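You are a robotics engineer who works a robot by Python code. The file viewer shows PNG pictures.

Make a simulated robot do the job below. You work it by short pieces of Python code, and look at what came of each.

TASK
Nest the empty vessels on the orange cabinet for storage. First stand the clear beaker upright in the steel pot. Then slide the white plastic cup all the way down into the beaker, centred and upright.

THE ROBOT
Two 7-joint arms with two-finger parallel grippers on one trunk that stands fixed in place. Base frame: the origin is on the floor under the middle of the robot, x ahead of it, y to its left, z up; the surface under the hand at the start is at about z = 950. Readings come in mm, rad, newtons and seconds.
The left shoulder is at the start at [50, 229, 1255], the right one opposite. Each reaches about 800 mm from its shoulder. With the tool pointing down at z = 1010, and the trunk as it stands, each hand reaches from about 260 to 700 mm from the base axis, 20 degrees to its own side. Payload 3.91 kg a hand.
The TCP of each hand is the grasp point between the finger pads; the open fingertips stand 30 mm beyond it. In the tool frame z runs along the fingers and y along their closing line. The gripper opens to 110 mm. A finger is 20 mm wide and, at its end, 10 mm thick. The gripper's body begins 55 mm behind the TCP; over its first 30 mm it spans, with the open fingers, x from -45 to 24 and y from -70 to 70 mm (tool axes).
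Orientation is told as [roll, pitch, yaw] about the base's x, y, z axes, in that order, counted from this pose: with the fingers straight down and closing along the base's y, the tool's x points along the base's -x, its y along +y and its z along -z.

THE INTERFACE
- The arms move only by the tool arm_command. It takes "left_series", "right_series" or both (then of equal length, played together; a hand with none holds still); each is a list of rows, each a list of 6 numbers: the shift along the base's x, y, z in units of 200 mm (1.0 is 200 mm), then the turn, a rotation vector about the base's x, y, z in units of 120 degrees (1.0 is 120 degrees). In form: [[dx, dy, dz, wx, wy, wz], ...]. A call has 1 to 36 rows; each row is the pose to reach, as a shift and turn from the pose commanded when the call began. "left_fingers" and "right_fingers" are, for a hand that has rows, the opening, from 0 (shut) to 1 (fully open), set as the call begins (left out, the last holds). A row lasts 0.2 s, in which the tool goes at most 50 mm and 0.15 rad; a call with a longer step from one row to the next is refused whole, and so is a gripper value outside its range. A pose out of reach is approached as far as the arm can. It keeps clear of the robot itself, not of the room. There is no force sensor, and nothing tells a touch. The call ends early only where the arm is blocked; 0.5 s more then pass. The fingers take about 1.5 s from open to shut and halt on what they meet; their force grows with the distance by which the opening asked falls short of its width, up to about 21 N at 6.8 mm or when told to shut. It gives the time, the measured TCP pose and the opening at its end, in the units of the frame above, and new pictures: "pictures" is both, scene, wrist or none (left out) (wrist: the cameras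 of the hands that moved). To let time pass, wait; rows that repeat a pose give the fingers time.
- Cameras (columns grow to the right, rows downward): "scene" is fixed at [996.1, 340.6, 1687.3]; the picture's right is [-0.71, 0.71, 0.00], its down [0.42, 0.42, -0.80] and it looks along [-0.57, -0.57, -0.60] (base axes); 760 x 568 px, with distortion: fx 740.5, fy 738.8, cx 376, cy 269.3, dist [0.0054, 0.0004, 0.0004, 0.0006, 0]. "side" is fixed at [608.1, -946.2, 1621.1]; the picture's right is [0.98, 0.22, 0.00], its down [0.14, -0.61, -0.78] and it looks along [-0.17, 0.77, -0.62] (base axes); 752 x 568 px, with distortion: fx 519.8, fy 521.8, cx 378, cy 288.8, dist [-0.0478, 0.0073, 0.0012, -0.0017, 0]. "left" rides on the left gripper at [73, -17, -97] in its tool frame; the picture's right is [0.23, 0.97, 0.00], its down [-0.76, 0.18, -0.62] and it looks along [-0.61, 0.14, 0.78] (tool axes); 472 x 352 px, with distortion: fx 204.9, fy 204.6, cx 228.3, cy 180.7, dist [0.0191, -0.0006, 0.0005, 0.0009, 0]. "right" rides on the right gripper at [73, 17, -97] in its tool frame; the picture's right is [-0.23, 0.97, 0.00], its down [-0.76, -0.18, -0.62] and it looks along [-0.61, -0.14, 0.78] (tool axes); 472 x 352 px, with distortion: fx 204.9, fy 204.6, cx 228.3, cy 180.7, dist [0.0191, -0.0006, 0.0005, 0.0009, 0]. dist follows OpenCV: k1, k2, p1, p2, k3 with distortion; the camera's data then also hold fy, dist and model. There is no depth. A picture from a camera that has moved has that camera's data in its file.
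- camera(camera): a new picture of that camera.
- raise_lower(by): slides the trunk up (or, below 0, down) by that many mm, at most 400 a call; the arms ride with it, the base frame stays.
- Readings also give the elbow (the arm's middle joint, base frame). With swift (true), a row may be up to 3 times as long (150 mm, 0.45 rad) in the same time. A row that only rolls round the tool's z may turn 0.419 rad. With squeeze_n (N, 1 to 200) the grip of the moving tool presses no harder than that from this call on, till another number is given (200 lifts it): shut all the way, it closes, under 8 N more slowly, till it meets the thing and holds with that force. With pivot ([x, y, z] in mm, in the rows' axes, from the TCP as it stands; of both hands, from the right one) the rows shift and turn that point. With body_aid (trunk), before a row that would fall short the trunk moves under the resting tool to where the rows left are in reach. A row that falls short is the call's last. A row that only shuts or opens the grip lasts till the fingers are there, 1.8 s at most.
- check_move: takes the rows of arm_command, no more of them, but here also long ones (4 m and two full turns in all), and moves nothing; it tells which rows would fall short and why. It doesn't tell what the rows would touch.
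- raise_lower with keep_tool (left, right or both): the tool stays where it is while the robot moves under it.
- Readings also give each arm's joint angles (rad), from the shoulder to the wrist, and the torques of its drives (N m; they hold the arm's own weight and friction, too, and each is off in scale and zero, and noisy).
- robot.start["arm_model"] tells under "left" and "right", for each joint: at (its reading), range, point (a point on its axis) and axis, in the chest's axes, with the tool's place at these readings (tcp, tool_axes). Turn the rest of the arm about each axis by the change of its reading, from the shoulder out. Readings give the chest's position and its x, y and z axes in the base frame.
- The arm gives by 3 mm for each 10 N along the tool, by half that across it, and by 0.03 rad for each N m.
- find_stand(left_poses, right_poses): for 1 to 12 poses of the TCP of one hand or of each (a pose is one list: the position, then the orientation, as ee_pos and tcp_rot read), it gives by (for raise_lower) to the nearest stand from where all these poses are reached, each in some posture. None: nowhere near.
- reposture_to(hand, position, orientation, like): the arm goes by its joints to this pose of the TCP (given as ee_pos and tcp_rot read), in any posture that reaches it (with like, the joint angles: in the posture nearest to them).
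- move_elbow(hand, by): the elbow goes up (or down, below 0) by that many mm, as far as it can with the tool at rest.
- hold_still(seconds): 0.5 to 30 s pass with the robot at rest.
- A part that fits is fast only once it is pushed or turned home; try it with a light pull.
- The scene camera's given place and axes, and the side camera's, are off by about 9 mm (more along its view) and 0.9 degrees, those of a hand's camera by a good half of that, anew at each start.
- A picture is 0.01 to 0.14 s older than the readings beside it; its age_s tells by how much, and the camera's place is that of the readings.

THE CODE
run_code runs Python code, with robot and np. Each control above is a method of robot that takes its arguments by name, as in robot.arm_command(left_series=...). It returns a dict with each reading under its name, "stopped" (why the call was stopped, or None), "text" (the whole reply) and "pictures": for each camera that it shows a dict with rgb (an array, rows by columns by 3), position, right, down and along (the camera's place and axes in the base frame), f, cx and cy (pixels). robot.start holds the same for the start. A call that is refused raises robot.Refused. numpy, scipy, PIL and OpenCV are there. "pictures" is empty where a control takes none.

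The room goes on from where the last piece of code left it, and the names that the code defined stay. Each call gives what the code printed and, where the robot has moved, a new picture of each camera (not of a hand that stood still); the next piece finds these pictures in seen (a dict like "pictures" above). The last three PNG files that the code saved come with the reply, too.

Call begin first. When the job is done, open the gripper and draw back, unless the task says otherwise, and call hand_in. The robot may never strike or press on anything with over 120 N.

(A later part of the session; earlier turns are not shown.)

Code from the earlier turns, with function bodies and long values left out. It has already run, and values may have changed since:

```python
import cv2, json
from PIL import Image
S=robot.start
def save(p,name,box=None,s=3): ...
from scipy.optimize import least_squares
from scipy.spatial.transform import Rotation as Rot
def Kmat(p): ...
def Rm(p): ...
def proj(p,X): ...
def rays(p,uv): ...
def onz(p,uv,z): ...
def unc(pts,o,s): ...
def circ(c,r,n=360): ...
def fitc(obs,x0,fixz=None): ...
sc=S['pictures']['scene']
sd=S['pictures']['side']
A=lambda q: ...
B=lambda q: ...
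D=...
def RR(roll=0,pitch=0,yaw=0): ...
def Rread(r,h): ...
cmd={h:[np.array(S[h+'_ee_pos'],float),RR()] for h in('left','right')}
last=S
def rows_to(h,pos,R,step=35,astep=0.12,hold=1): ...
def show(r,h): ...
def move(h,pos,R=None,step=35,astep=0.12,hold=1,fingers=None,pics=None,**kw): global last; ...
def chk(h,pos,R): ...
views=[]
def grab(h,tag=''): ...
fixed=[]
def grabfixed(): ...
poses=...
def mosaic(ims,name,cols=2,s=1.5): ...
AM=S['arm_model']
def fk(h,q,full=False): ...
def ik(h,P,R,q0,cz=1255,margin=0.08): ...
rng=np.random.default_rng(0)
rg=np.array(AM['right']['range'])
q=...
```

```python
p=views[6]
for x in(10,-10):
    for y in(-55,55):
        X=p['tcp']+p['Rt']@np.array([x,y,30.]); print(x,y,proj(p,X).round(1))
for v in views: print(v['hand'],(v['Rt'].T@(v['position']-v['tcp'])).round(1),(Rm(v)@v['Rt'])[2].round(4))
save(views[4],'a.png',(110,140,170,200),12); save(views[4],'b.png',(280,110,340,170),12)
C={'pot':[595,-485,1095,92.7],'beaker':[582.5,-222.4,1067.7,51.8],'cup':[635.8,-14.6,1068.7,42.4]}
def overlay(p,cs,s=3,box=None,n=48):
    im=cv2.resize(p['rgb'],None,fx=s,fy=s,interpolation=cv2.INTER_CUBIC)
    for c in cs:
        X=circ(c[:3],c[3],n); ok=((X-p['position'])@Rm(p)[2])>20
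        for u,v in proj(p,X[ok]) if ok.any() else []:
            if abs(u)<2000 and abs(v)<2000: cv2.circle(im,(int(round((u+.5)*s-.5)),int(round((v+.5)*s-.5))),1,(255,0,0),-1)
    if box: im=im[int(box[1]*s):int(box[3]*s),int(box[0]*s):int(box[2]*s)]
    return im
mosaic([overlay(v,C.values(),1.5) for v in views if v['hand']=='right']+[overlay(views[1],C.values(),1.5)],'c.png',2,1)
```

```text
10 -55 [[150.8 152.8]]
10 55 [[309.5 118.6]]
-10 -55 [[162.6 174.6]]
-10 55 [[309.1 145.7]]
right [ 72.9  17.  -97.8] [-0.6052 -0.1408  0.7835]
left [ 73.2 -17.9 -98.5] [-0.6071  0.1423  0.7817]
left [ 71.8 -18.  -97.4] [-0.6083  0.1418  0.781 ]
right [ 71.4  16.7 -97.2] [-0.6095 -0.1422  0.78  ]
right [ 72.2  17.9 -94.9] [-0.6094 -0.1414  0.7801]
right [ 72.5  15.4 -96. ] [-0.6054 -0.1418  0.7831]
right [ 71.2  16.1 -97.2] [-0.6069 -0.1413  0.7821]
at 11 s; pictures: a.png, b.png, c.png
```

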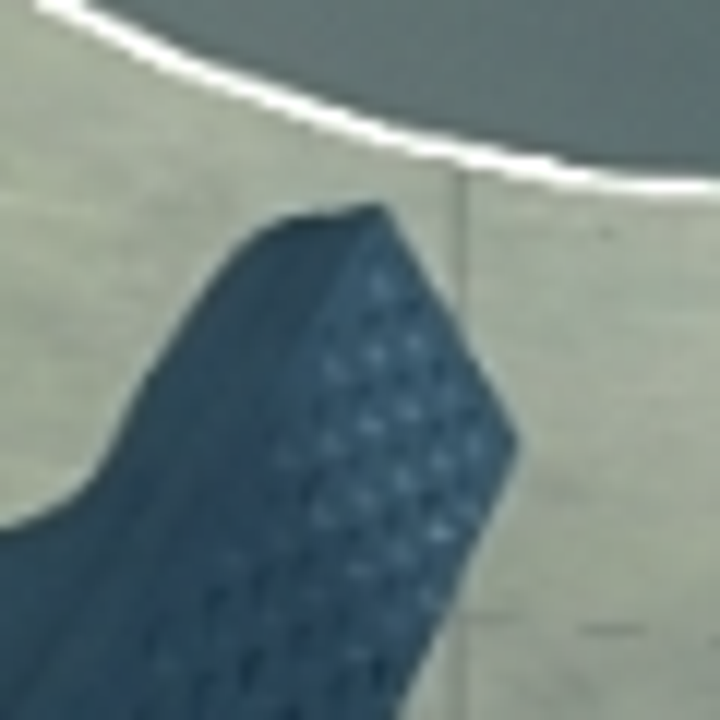

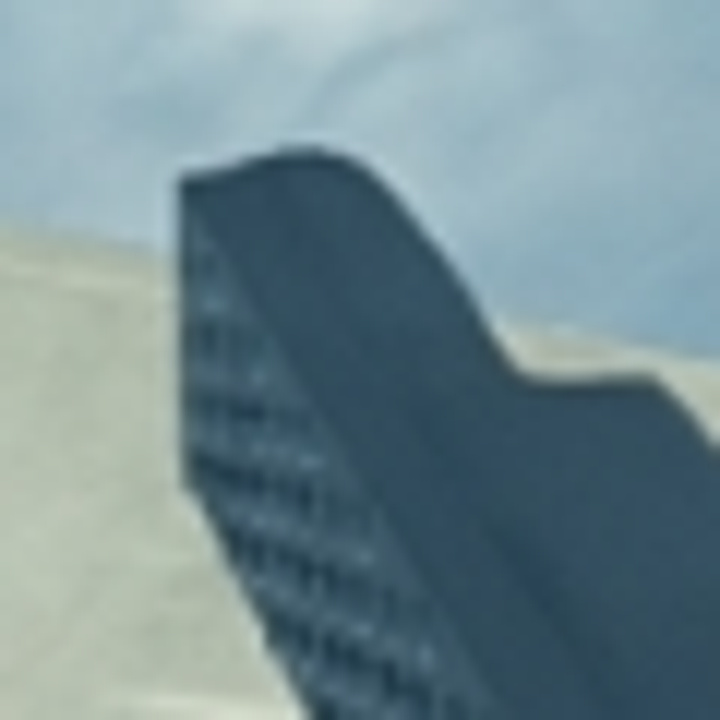

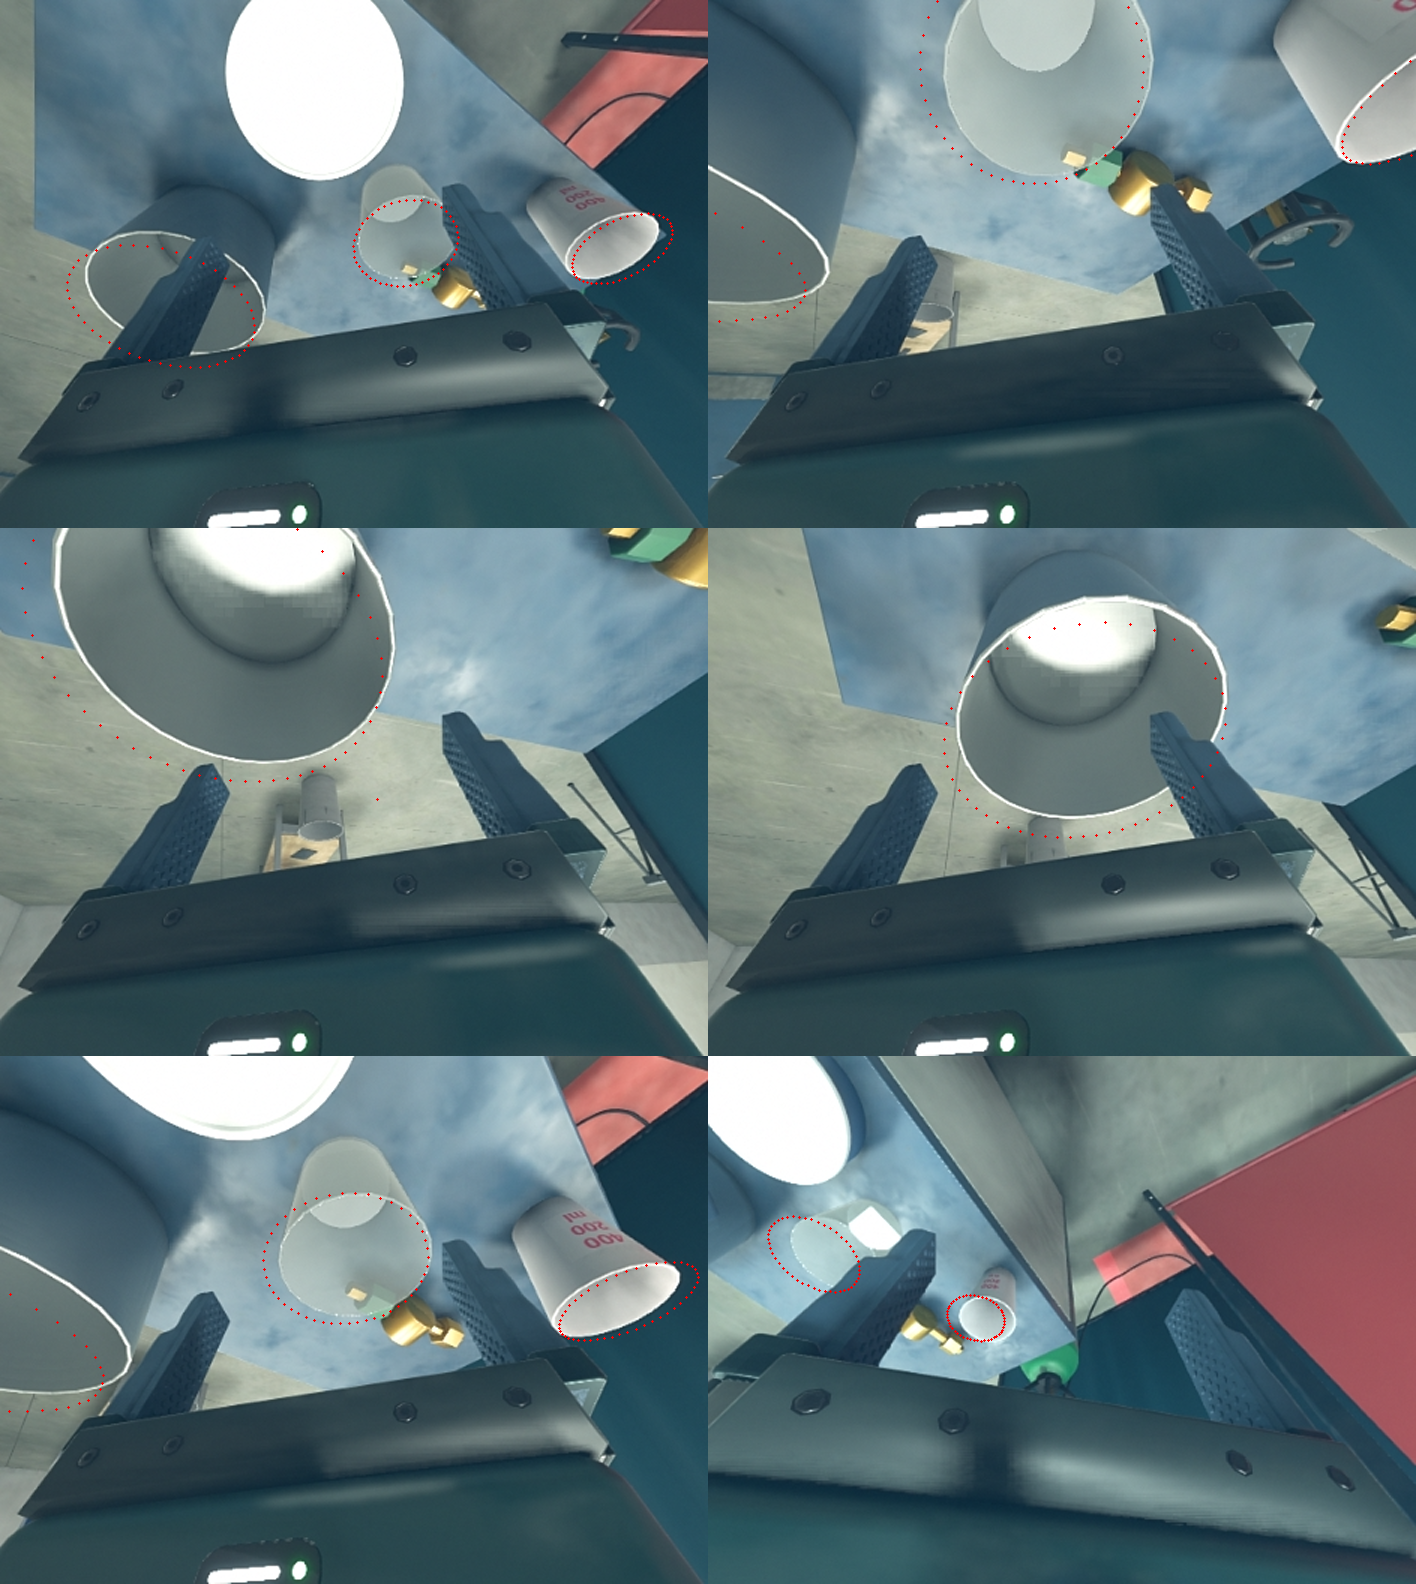

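```python
from scipy.ndimage import map_coordinates, gaussian_filter
U=lambda q,s,o=(0,0):unc(np.array(q,float)-o,(0,0),s)
sc['hand']='scene'; sd['hand']='side'
obs=[(sc,k,D[k][0]) for k in('pot','beaker','cup')]+[(sd,k,D[k][1]) for k in('pot','beaker','cup')]
obs+=[(views[0],'pot',U([(174,545),(200,490),(290,464),(380,478),(460,515),(527,620),(490,688),(400,706),(230,642)],3)),
(views[0],'beaker',U([(717,485),(760,413),(840,392),(800,556),(740,537),(880,530)],3)),
(views[0],'cup',U([(1133,515),(1170,462),(1270,425),(1316,460),(1260,530),(1180,556)],3)),
(views[3],'beaker',U([(396,110),(420,215),(490,278),(560,291),(650,266),(720,185),(741,100),(712,0),(432,0)],2.5)),
(views[3],'pot',U([(0,278),(100,335),(198,440),(160,490),(50,505)],2.5)),
(views[3],'cup',U([(1050,248),(1090,190),(1178,97),(1100,270),(1170,251)],2.5)),
(views[4],'pot',U([(95,80),(130,200),(250,322),(440,390),(580,345),(654,200),(630,80),(590,8)],2.5)),
(views[5],'pot',U([(250,200),(290,105),(390,70),(485,95),(517,170),(370,289),(280,258),(450,263)],1.5)),
(views[6],'beaker',U([(988,203),(1060,137),(1139,195),(1060,260),(1010,155),(1115,150)],1.5,(708,0))),
(views[6],'cup',U([(1260,265),(1290,230),(1350,208),(1387,220),(1340,263),(1280,279)],1.5,(708,0))),
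(views[6],'pot',U([(710,193),(790,238),(838,305),(800,331),(740,335)],1.5,(708,0)))]
CAL={k:np.zeros(6) for k in('scene','side','right','left')}
def cor(p,cal=None,extra=None):
    c=(CAL if cal is None else cal)[p['hand']]
    if extra is not None: c=c+extra
    R=Rm(p); q=dict(p); q['position']=p['position']+R.T@c[:3]
    R2=Rot.from_rotvec(c[3:]/1000).as_matrix()@R
    q['right'],q['down'],q['along']=R2; return q
# nominal mount: camera in tool frame
def mount(h):
    s=1 if h=='right' else -1
    p=dict(S['pictures'][h]); Rs=[Rm(v)@v['Rt'] for v in views if v['hand']==h]
    Rmean=Rot.from_matrix(np.array(Rs)).mean().as_matrix()
    p['position']=np.array([73.,17*s,-97]); p['right'],p['down'],p['along']=Rmean; p['hand']=h
    return p
MT={h:mount(h) for h in('right','left')}
print(Rm(MT['right']).round(4))
tipX=np.array([[10,-55,30],[-10,-55,30],[10,55,30],[-10,55,30.]])
tipuv=np.r_[unc([(381,203),(521,442)],(110,140),12),unc([(180,178),(183,482)],(280,110),12)]
def cdist(q,c,uv):
    # approx pixel distance of points to projected circle
    P=onz(q,uv,c[2]); d=P[:,:2]-c[:2]; a=np.arctan2(d[:,1],d[:,0])
    for it in range(2):
        X=np.c_[c[0]+c[3]*np.cos(a),c[1]+c[3]*np.sin(a),np.full(len(a),c[2])]
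        T=np.c_[-np.sin(a),np.cos(a),0*a]*c[3]*0.01
        u=proj(q,X); t=proj(q,X+T)-u; L=np.linalg.norm(t,axis=1); t=t/L[:,None]
        e=uv-u; a=a+np.clip((e*t).sum(1)/L*0.01,-.3,.3)
    return e[:,0]*t[:,1]-e[:,1]*t[:,0]
def bundle(obs,C,names,usetips=True,pts=[],verbose=True,cams=('scene','side','right')):
    global CAL
    hv=[];[hv.append(o[0]) for o in obs if o[0]['hand'] in('left','right') and not any(o[0] is v for v in hv)]
    x0=np.r_[np.concatenate([CAL[k] for k in cams]),np.concatenate([C[k] for k in names]),np.zeros(6*len(hv))]
    nc=6*len(cams); nn=nc+4*len(names)
    def un(x):
        cal=dict(CAL); cal.update({k:x[6*i:6*i+6] for i,k in enumerate(cams)})
        cc=dict(C); cc.update({k:x[nc+4*i:nc+4*i+4] for i,k in enumerate(names)})
        return cal,cc,{id(v):x[nn+6*i:nn+6*i+6] for i,v in enumerate(hv)}
    def res(x,pr=False):
        cal,cc,ex=un(x); o=[]
        for p,k,uv in obs:
            e=cdist(cor(p,cal,ex.get(id(p))),np.array(cc[k]),uv); o.append(e/0.4*min(1,np.sqrt(10/len(e))))
            if pr: print(p['hand'],k,len(e),e.mean().round(2),e.std().round(2),end=' | ')
        for p,X,uv,sg in pts:
            e=(proj(cor(p,cal),X)-uv).ravel(); o.append(e/sg)
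            if pr: print('pt',p['hand'],e.round(1))
        if usetips:
            e=(proj(cor(MT['right'],cal),tipX)-tipuv).ravel(); o.append(e/0.7)
            if pr: print('tips',e.round(2))
        for k in cams: o.append(cal[k]/(np.array([6,6,9,10,10,10.])*(1 if k in('scene','side') else .6)))
        for e in ex.values(): o.append(e/np.array([.6,.6,.6,1.5,1.5,1.5]))
        return np.concatenate(o)
    r=least_squares(res,x0,loss='soft_l1',f_scale=2,diff_step=None,x_scale=1.0)
    cal,cc,ex=un(r.x); CAL=cal
    if verbose:
        res(r.x,True); sg=np.sqrt(np.diag(np.linalg.inv(r.jac.T@r.jac)))
        for i,k in enumerate(cams): print(k,cal[k].round(1),sg[6*i:6*i+6].round(1))
        for i,k in enumerate(names): print(k,cc[k].round(1),sg[nc+4*i:nc+4*i+4].round(1))
    return cc
C=bundle(obs,C,['pot','beaker','cup'])
mosaic([overlay(cor(v),C.values(),1.5) for v in views if v['hand']=='right']+[overlay(views[1],C.values(),1.5)],'c.png',2,1)
```

```text
[[-2.275e-01  9.738e-01 -5.000e-04]
 [-7.612e-01 -1.781e-01 -6.236e-01]
 [-6.073e-01 -1.415e-01  7.818e-01]]
scene pot 8 0.11 0.4 | scene beaker 7 0.07 0.42 | scene cup 8 -0.03 0.35 | side pot 8 -0.03 0.45 | side beaker 6 -0.2 0.26 | side cup 4 -0.27 0.32 | right pot 9 -0.09 0.51 | right beaker 6 -0.08 0.31 | right cup 6 0.03 0.21 | right beaker 9 0.11 0.55 | right pot 5 -0.08 0.23 | right cup 5 1.19 1.94 | right pot 8 -0.03 0.8 | right pot 8 -0.33 1.26 | right beaker 6 -0.2 0.63 | right cup 6 -0.07 0.39 | right pot 5 0.16 0.49 | tips [ 0.04 -0.18  0.62  0.77 -0.44 -0.35 -0.08 -0.04]
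scene [-1.7 16.8 17.6  2.3 -2.1 12.8] [3.  3.7 4.4 3.9 3.4 3.3]
side [ 0.2 -0.2  6.4 -2.5  1.8  2.5] [3.2 2.7 3.4 3.3 3.7 4.9]
right [  6.2  -1.8  -3.7   9.5 -11.   -1.5] [0.5 0.5 0.7 2.4 2.6 2. ]
pot [ 597.9 -467.3 1077.5   92.9] [0.9 0.8 1.  0.4]
beaker [ 586.4 -207.1 1057.4   51.3] [0.9 0.5 1.1 0.2]
cup [ 640.    -2.7 1062.9   41.2] [1.3 1.2 1.2 0.2]
at 11 s; pictures: c.png
```

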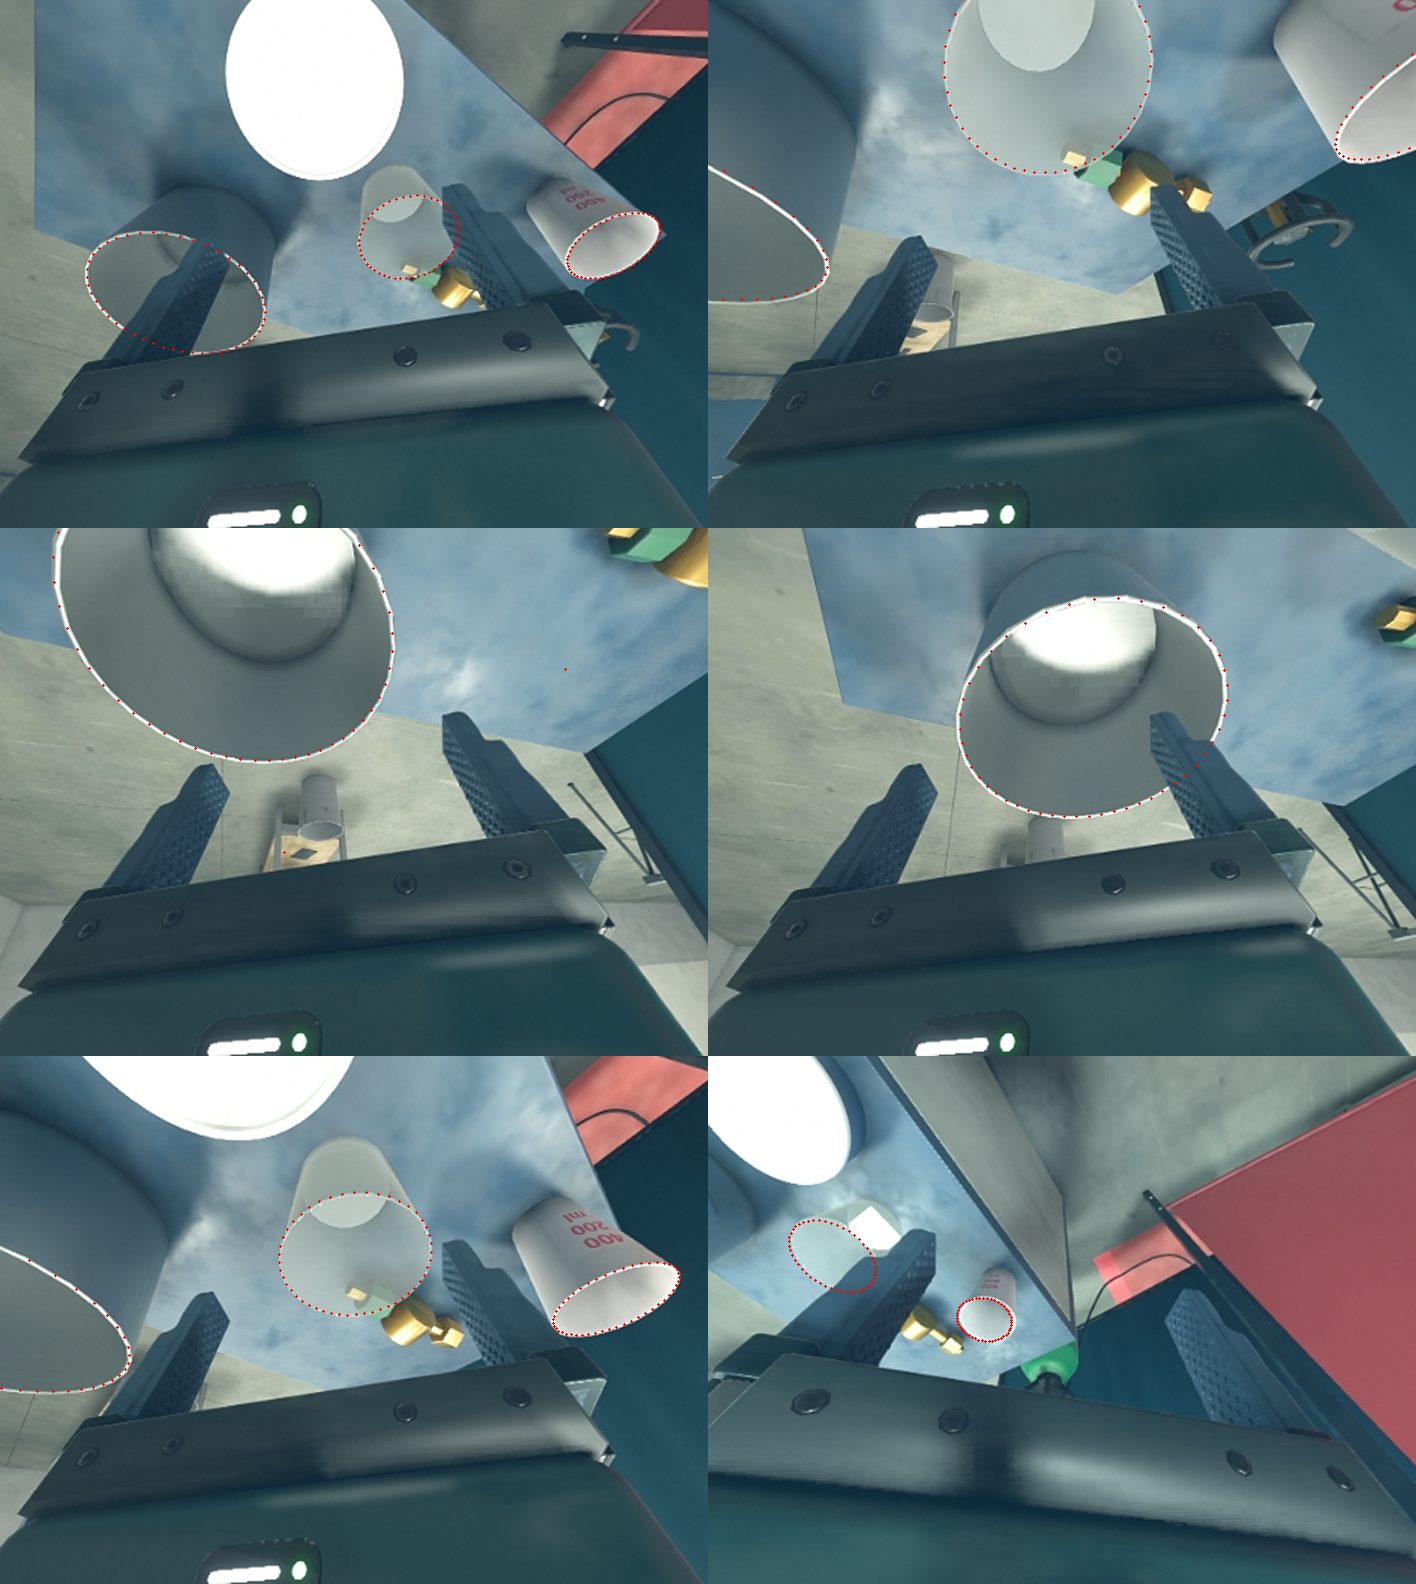

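```python
gm=np.zeros((352,472),np.uint8)
cv2.fillPoly(gm,[np.array([(0,352),(0,300),(38,250),(65,232),(100,180),(130,152),(145,150),(158,176),(133,232),(315,202),(290,152),(290,118),(312,117),(326,136),(340,138),(384,188),(410,210),(472,330),(472,352)])],1)
def ridge(p,c,n=72,w=2.5,mask=None,thr=4,arc=None):
    q=cor(p); X=circ(c[:3],c[3],n); X2=circ(c[:3],c[3],n*20)[1::20]
    ok=((X-q['position'])@Rm(q)[2])>30
    if not ok.any(): return np.zeros((0,2))
    u=proj(q,X[ok]); t=proj(q,X2[ok])-u; t/=np.linalg.norm(t,axis=1)[:,None]; nn=np.c_[t[:,1],-t[:,0]]
    g=p['rgb'].astype(float).mean(2); H,W=g.shape; out=[]
    ss=np.arange(-w-2,w+2.01,0.1)
    for ui,ti,ni in zip(u,t,nn):
        if not(5<ui[0]<W-5 and 5<ui[1]<H-5): continue
        if mask is not None and mask[int(ui[1]),int(ui[0])]: continue
        pr=np.mean([map_coordinates(g,[ui[1]+ss*ni[1]+k*ti[1],ui[0]+ss*ni[0]+k*ti[0]],order=1) for k in(-1.5,-.5,.5,1.5)],0)
        pr=gaussian_filter(pr,5)
        resp=pr[20:-20]-np.maximum(pr[:-40],pr[40:]); r2=pr[20:-20]-(pr[:-40]+pr[40:])/2
        i=np.argmax(r2)
        if resp[i]>thr and 0<i<len(resp)-1: out.append(ui+ni*ss[20+i])
    return np.array(out).reshape(-1,2)
obs2=[]
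for p in [sc,sd]+[v for v in views if v['hand']=='right']:
    for k in('pot','beaker','cup'):
        uv=ridge(p,C[k],mask=gm if p['hand']=='right' else None,thr=5)
        man=[o[2] for o in obs if o[0] is p and o[1]==k]
        if not man: continue
        if k=='beaker': uv=np.r_[uv,man[0]]
        if len(uv)>=5: obs2.append((p,k,uv))
C=bundle(obs2,C,['pot','beaker','cup'])
def drawtool(p,st,h,s,im,o=(0,0)):
    R=Rread(st,h); g=st[h+'_finger_gap']/2
    for sg in(-1,1):
        X=np.array([[10,g*sg,30],[-10,g*sg,30],[-10,(g+10)*sg,30],[10,(g+10)*sg,30]])@R.T+st[h+'_ee_pos']
        for u,v in proj(p,X)-o: cv2.circle(im,(int(round((u+.5)*s-.5)),int(round((v+.5)*s-.5))),2,(255,255,0),-1)
ims=[]
for f in fixed:
    for c in('scene','side'):
        f[c]['hand']=c; q=cor(f[c]); im=cv2.resize(q['rgb'],None,fx=3,fy=3,interpolation=cv2.INTER_CUBIC); drawtool(q,f['state'],'right',3,im)
        u,v=proj(q,np.array(f['state']['right_ee_pos'])-[0,0,25])[0]*3; u=int(u);v=int(v)
        ims.append(im[v-130:v+130,u-170:u+170])
mosaic(ims,'a.png',4,1)
save(views[6],'b.png',(170,40,472,200),4.5)
```

```text
scene pot 72 0.0 0.14 | scene beaker 33 0.01 0.34 | scene cup 49 -0.05 0.13 | side pot 62 -0.04 0.19 | side beaker 30 -0.08 0.31 | side cup 33 0.11 0.21 | right pot 43 0.07 0.14 | right beaker 38 0.07 0.31 | right cup 72 0.06 0.16 | right pot 27 -0.06 0.15 | right beaker 53 -0.07 0.36 | right cup 29 0.01 0.19 | right pot 53 0.0 0.22 | right pot 60 -0.02 0.22 | right pot 27 0.03 0.16 | right beaker 58 0.06 0.4 | right cup 41 0.05 0.14 | tips [ 0.16 -0.23  0.68  0.74 -0.45 -0.28 -0.11 -0.  ]
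scene [-2.  13.1 16.1  6.2 -2.9 12.1] [2.7 3.3 4.1 3.4 3.  3. ]
side [ 1.3  0.5  1.8 -4.6  3.4 -1.6] [2.8 2.3 3.  2.9 3.2 3.8]
right [  5.9  -1.5  -3.9   7.6 -12.8  -1.1] [0.4 0.4 0.7 2.  2.3 1.8]
pot [ 598.4 -468.  1077.7   93.2] [0.8 0.8 0.9 0.3]
beaker [ 586.5 -207.1 1057.7   51. ] [0.8 0.5 1.  0.2]
cup [ 640.3   -2.8 1062.8   40.7] [1.2 1.1 1.1 0.2]
at 11 s; pictures: a.png, b.png
```

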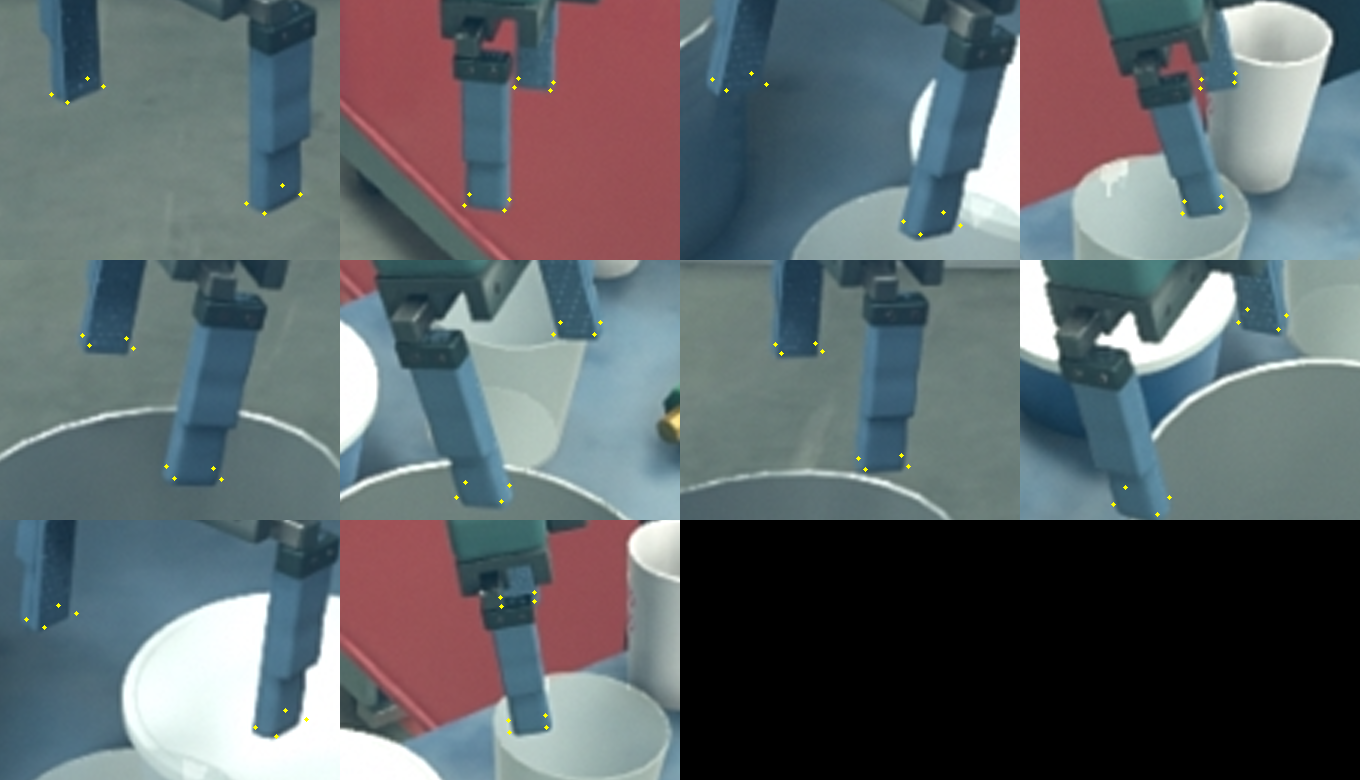

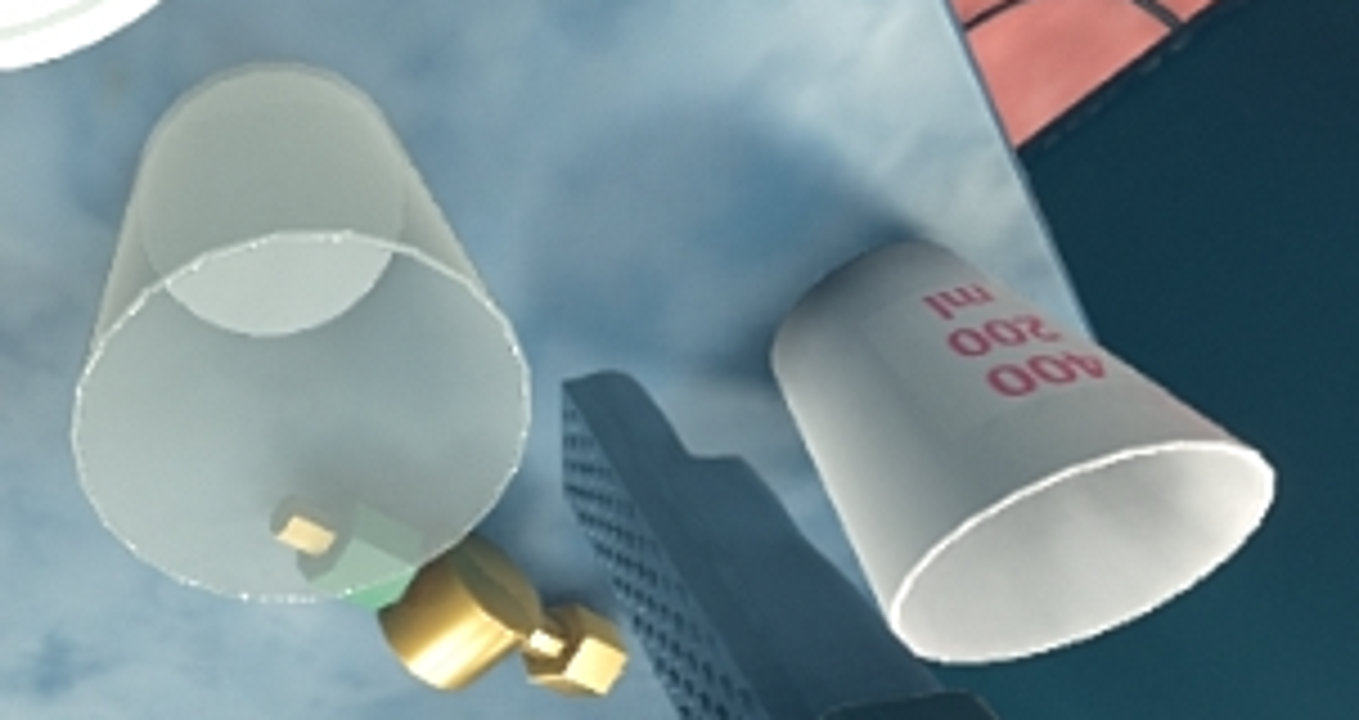

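```python
def fitbase(c,ob,z0=950,r0=40):
    def res(x): return np.concatenate([cdist(cor(p),np.array([c[0],c[1],x[0],x[1]]),uv) for p,uv in ob])
    r=least_squares(res,[z0,r0]); return r.x.round(1),r.fun.round(1)
E=lambda q:unc(q,(170,40),4.5)
print('beaker',fitbase(C['beaker'],[(sc,A([(566,670),(655,725),(757,655),(600,710),(720,708)])),(sd,B([(490,530),(667,550),(640,580),(510,563)])),(views[6],E([(280,60),(180,100),(360,90)]))]))
print('beaker floor',fitbase(C['beaker'],[(views[6],E([(270,336),(180,300),(370,290),(402,200),(143,220)])),(views[3],U([(452,10),(490,95),(550,119),(620,80),(645,5)],2.5)),(sd,B([(580,472)]))]))
print('cup',fitbase(C['cup'],[(sc,A([(825,1040),(905,1091),(987,1040),(855,1077),(960,1075)])),(views[6],E([(772,350),(820,278),(910,240)])),(sd,B([(735,326),(770,312)]))],950,30))
print('pot',fitbase(C['pot'],[(sc,A([(135,445),(200,487),(280,498),(400,468),(470,405)])),(sd,B([(325,1060),(420,1165),(550,1202),(680,1165),(745,1090)]))],950,80))
print('pot floor',fitbase(C['pot'],[(views[4],U([(250,20),(290,130),(370,205),(460,226),(550,185),(592,80)],2.5)),(sd,B([(350,895),(430,838),(540,820),(660,865),(740,955)]))],950,80))
def tri(ob):
    Aa=np.zeros((3,3));b=np.zeros(3)
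    for p,uv in ob:
        q=cor(p); d=rays(q,uv)[0]; M=np.eye(3)-np.outer(d,d); Aa+=M; b+=M@q['position']
    return np.linalg.solve(Aa,b)
print('corner',tri([(sc,(411.5,231)),(sd,(226,363))]),tri([(sd,(718,355)),(views[3],U([(682,489)],2.5))]))
print('tub',fitc([(cor(sc),D['tub'][0]),(cor(sd),D['tub'][1])],[440,-280,1020,78]))
print('valve',tri([(sc,A([(457,742)])),(sd,B([(812,525)]))]),tri([(sc,A([(447,905)])),(sd,B([(935,410)]))]))
def topview(p,c,z,half=60,s=6):
    q=cor(p); g=np.arange(-half,half,1/s); xx,yy=np.meshgrid(-g,-g,indexing='ij')
    X=np.c_[xx.ravel()+c[0],yy.ravel()+c[1],np.full(xx.size,z)]
    cam=(X-q['position'])@Rm(q).T; x=cam[:,0]/cam[:,2];y=cam[:,1]/cam[:,2]; r2=x*x+y*y; k1,k2,p1,p2,k3=q['dist']
    d=1+k1*r2+k2*r2*r2; xd=x*d+2*p1*x*y+p2*(r2+2*x*x); yd=y*d+p1*(r2+2*y*y)+2*p2*x*y
    return cv2.remap(q['rgb'],(xd*q['f']+q['cx']).reshape(xx.shape).astype(np.float32),(yd*q['fy']+q['cy']).reshape(xx.shape).astype(np.float32),cv2.INTER_CUBIC)
mosaic([topview(views[3],C['beaker'],C['beaker'][2]),topview(sc,C['cup'],C['cup'][2])],'a.png',2,1)
```

```text
beaker (array([947.7,  41.7]), array([-0.1, -0.2, -0.1,  0.3, -0.5,  0.4, -0.9, -0.3,  0.6,  0. ,  0.6,
        0. ]))
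beaker floor (array([951.8,  39.6]), array([ 0.4,  0.8,  0. ,  0.3,  0.9,  0.3, -0.6, -0.5, -0.8, -0.5,  0.8]))
cup (array([949.8,  31.4]), array([ 0.1,  0.2, -0.2, -0.1, -0. ,  0.5, -0.3, -0. , -0. , -0.3]))
pot (array([950.3,  85.1]), array([-1. ,  0.4,  0.1, -0.3, -0.6,  1. ,  0.3, -0.2,  0.1,  0.2]))
pot floor (array([951.1,  81.7]), array([ 2. , -0.3, -0.9, -0.4, -0.8, -1.3,  0.7,  1. , -0. ,  0.3, -0.7]))
corner [ 197.33951616 -373.3023284   945.42447766] [1072.46453509 -159.35886086  944.6461806 ]
tub (array([ 442.6, -268.1, 1016.6,   77.5]), np.float64(0.55))
valve [ 692.2511519  -207.44862073  972.6687992 ] [ 746.91417568 -133.06897716  990.08605344]
at 11 s; pictures: a.png
```

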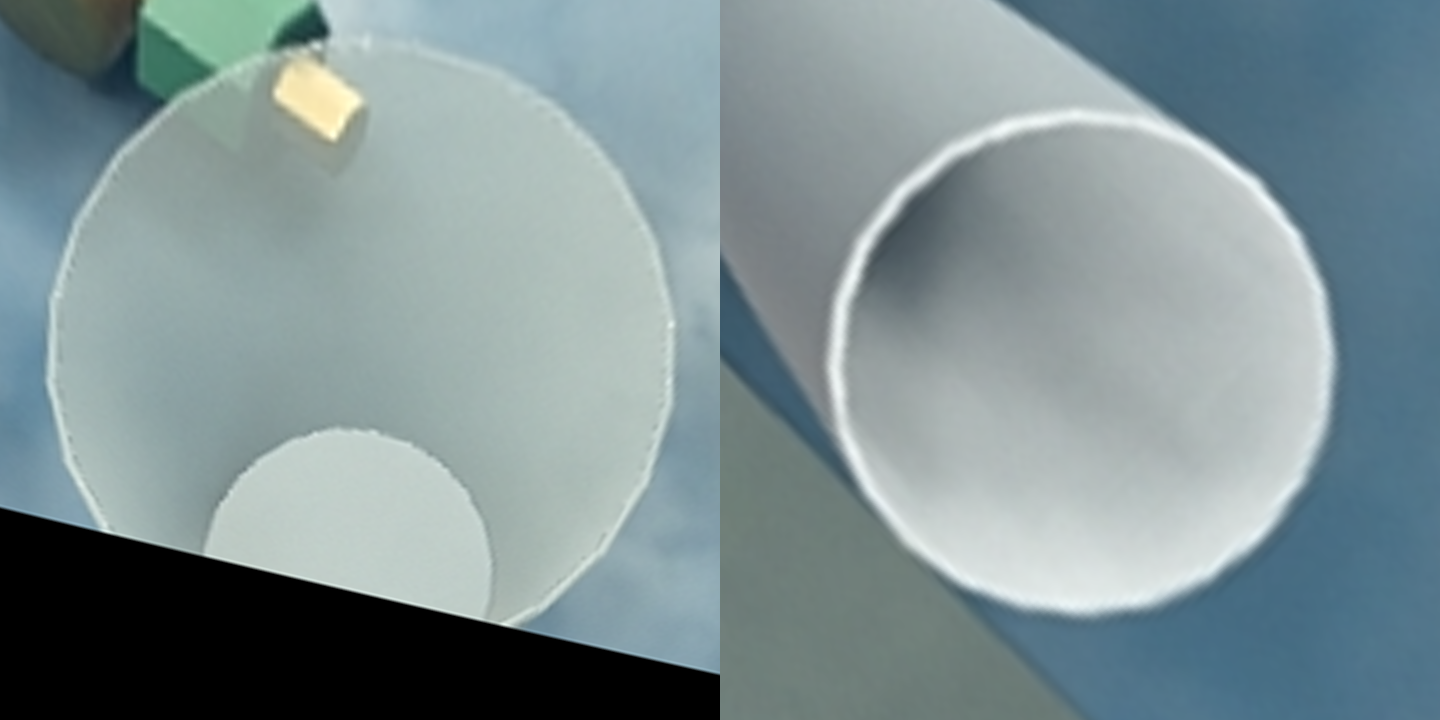

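```python
Rg=RR(0,-10,0)
q0=np.array([1.8,0.6,-1.6,1.2,1.5,-1.5,0.4])
for P in ([640,-3,1087],[586,-207,1057],[586,-207,1220],[598,-468,1230],[598,-468,1060],[450,-350,1300]):
    q,e=ik('right',np.array(P),Rg,q0); print(P,q.round(2),round(e,1),(fk('right',q,True)[2][3]+[0,0,1255]).round())
qT=q
r=move('right',[450,-350,1300],Rg)
qa=np.array(r['right_joint angles'])
for t in np.linspace(0,1,9):
    P,T,pts=fk('right',qa+(qT-qa)*t,True); print((P+[0,0,1255]).round(),(pts[3]+[0,0,1255]).round())
```

```text
[640, -3, 1087] [ 1.61 -0.14 -1.6   0.49  1.52 -1.45  0.64] 0.0 [ 354. -165. 1267.]
[586, -207, 1057] [ 1.6   0.61 -1.65  1.34  1.49 -1.38  0.74] 0.0 [ 315. -390. 1261.]
[586, -207, 1220] [ 1.86  0.55 -1.56  1.2   1.64 -1.67  0.66] 0.0 [ 314. -373. 1334.]
[598, -468, 1230] [ 1.88  0.74 -1.58  0.66  1.56 -1.7  -0.08] 0.0 [ 281. -423. 1328.]
[598, -468, 1060] [ 1.57  0.87 -1.61  0.89  1.59 -1.37  0.02] 0.0 [ 265. -453. 1255.]
[450, -350, 1300] [ 2.08  1.06 -1.5   1.61  1.76 -1.93  0.59] 0.0 [ 196. -490. 1338.]
right t 13.0 pos [449.1, -350.0, 1301.8] rot [ -0.1 -10.1   0.2] gap 110.1 chest 1256.6 elbow [155.6, -480.3, 1405.9] stopped None
[ 449. -351. 1301.] [ 157. -479. 1406.]
[ 464. -344. 1360.] [  98. -503. 1393.]
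[ 477. -381. 1451.] [  58. -522. 1357.]
[ 480. -473. 1513.] [  45. -534. 1313.]
[ 496. -567. 1495.] [  60. -539. 1273.]
[ 536. -587. 1417.] [  95. -536. 1251.]
[ 565. -517. 1337.] [ 138. -527. 1255.]
[ 536. -414. 1295.] [ 177. -511. 1286.]
[ 450. -350. 1300.] [ 196. -490. 1338.]
at 13 s; pictures: scene, right, side
```

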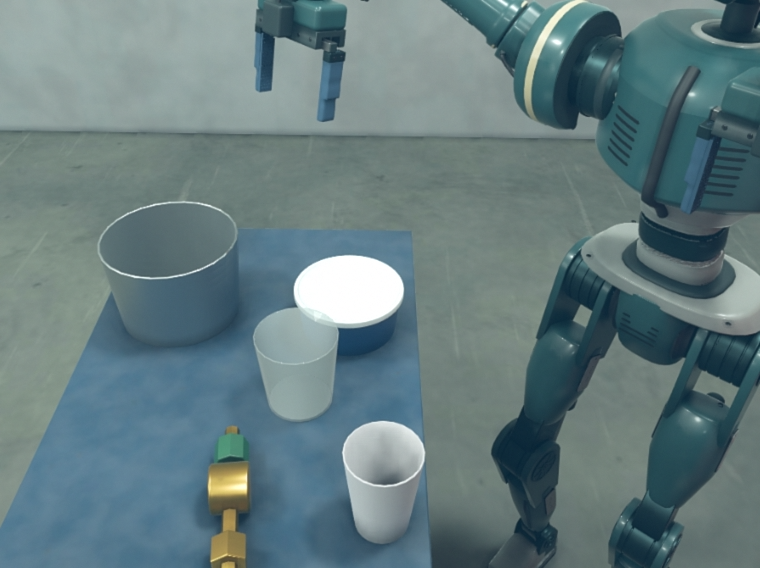

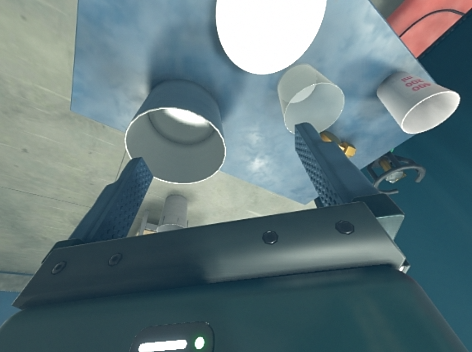

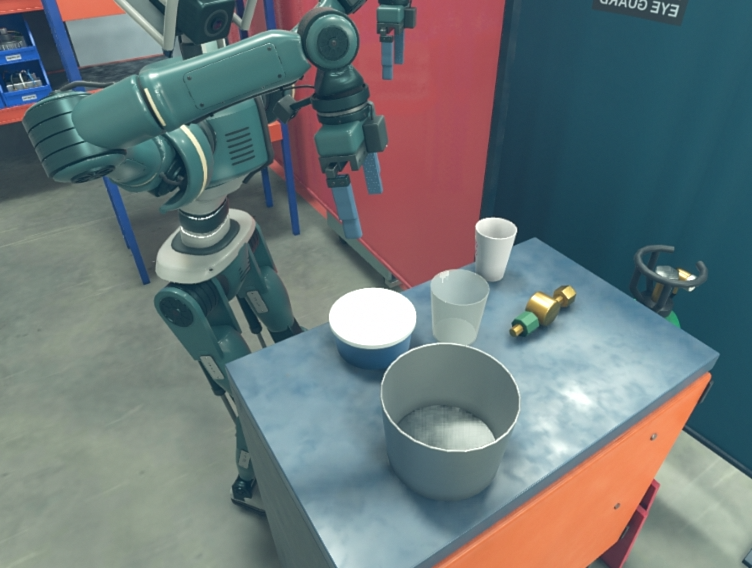

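```python
def grab(h,tag=''):
    r=robot.camera(camera=h); p=r['pictures'][h]
    p['hand']=h; p['tag']=tag
    p['Rt']=Rm(p).T@Rm(MT[h]); p['tcp']=p['position']-p['Rt']@MT[h]['position']
    views.append(p); return p
def grabfixed():
    o={}
    for c in('scene','side'): o[c]=robot.camera(camera=c)['pictures'][c]; o[c]['hand']=c
    o['state']=last; fixed.append(o); return o
p=grab('right'); print(p['tcp'])
try:
    r=robot.reposture_to(hand='right',position=[500,-350,1280],orientation=[0,np.radians(-10),0],like=[2.0,0.9,-1.5,1.45,1.7,-1.85,0.55]); last=r
    print(r['text']); cmd['right']=[np.array([500,-350,1280.]),Rg]
except robot.Refused as e: print('refused',e)
```

```text
[ 449.74804219 -351.17819557 1302.68019413]
time: 19.1
left_ee_pos: [382.7, 190.8, 1337.0]
left_tcp_rot: [0.0, 0.0, 0.0]
left_finger_gap: 110.0
left_joint angles: [2.374, 0.74, -1.724, 1.703, -0.923, 1.874, -2.122]
left_joint torques: [10.15, -1.8, 3.95, -3.08, -0.07, -0.15, 0.07]
left_elbow: [219.0, 423.6, 1423.7]
right_ee_pos: [500.1, -349.8, 1279.6]
right_tcp_rot: [-0.002, -0.178, 0.001]
right_finger_gap: 110.1
right_joint angles: [1.948, 0.958, -1.429, 1.449, 1.649, -1.888, 0.51]
right_joint torques: [12.41, -3.02, 6.18, -1.67, -0.02, 0.08, -0.05]
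right_elbow: [228.4, -469.2, 1329.3]
trunk travel left (down, up): [-475.0, 28.0]
chest position: [-0.4, -0.1, 1254.1]
chest axes: [[1.0, 0.0, 0.0001], [0.0, 1.0, 0.0], [-0.0001, 0.0, 1.0]]
at 19 s; pictures: scene, right, side
```

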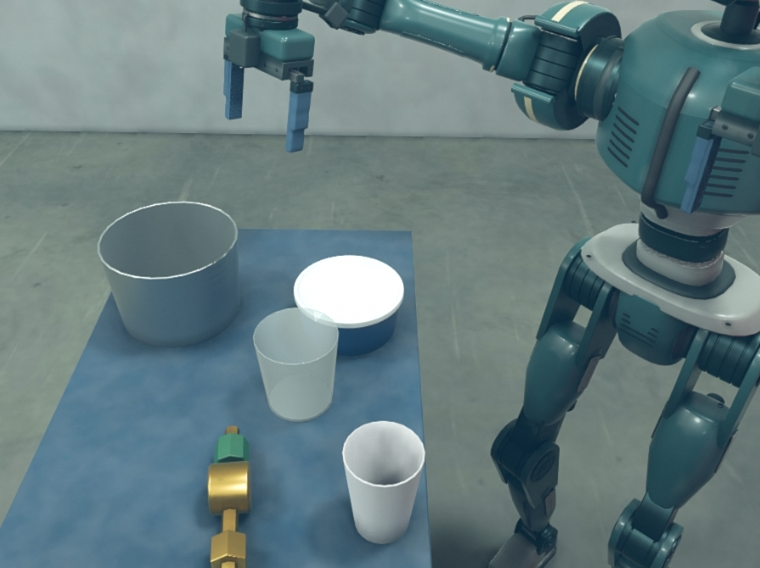

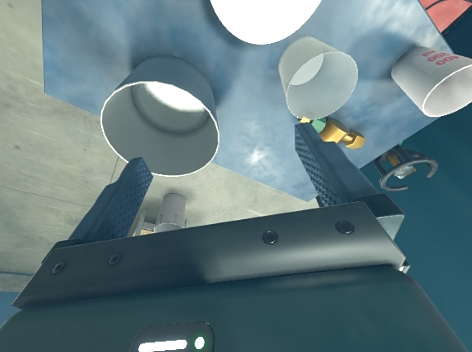

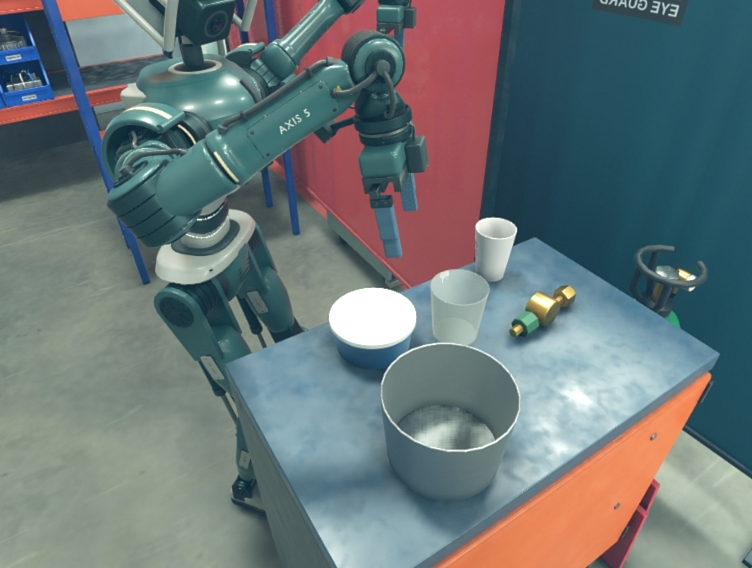

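```python
n0=len(views)-1
grab('right')
for P,R in [([570,-100,1150],RR(0,-10,-25)),([590,-20,1135],RR(0,-10,20)),([625,-3,1125],RR(0,-10,0)),([560,-190,1150],RR(0,-5,40)),([580,-207,1105],Rg)]:
    c=chk('right',P,R)
    if 'every row' not in c['text']: continue
    move('right',P,R,hold=3); p=grab('right'); grabfixed(); print('   cam tcp',p['tcp'].round(1))
mosaic([overlay(cor(v),C.values(),1.5) for v in views[n0+1:]],'a.png',2,1)
```

```text
every row is in reach
right t 21.7 pos [569.3, -99.4, 1151.1] rot [  0.1 -10.1 -25. ] gap 110.1 chest 1256.0 elbow [346.9, -315.0, 1299.3] stopped None
   cam tcp [ 570.8  -99.7 1150.4]
every row is in reach
right t 23.8 pos [589.9, -19.6, 1135.0] rot [ 0.2 -9.9 20.2] gap 110.1 chest 1255.5 elbow [355.1, -253.4, 1286.3] stopped None
   cam tcp [ 590.3  -19.3 1135.7]
every row is in reach
right t 25.2 pos [625.3, -2.4, 1124.7] rot [ 0.1 -9.9  0.1] gap 110.1 chest 1255.5 elbow [355.1, -187.1, 1283.4] stopped None
   cam tcp [ 626.8   -1.8 1125. ]
every row is in reach
right t 27.2 pos [559.6, -187.0, 1150.0] rot [ 0.1 -4.8 40.2] gap 110.1 chest 1260.1 elbow [315.3, -381.4, 1286.6] stopped None
   cam tcp [ 559.9 -188.7 1151.5]
every row is in reach
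right t 29.1 pos [579.3, -207.9, 1105.6] rot [  0.1 -10.   -0.1] gap 110.1 chest 1254.4 elbow [314.8, -394.2, 1269.2] stopped None
   cam tcp [ 581.1 -207.8 1105.6]
at 29 s; pictures: scene, right, side, a.png
```

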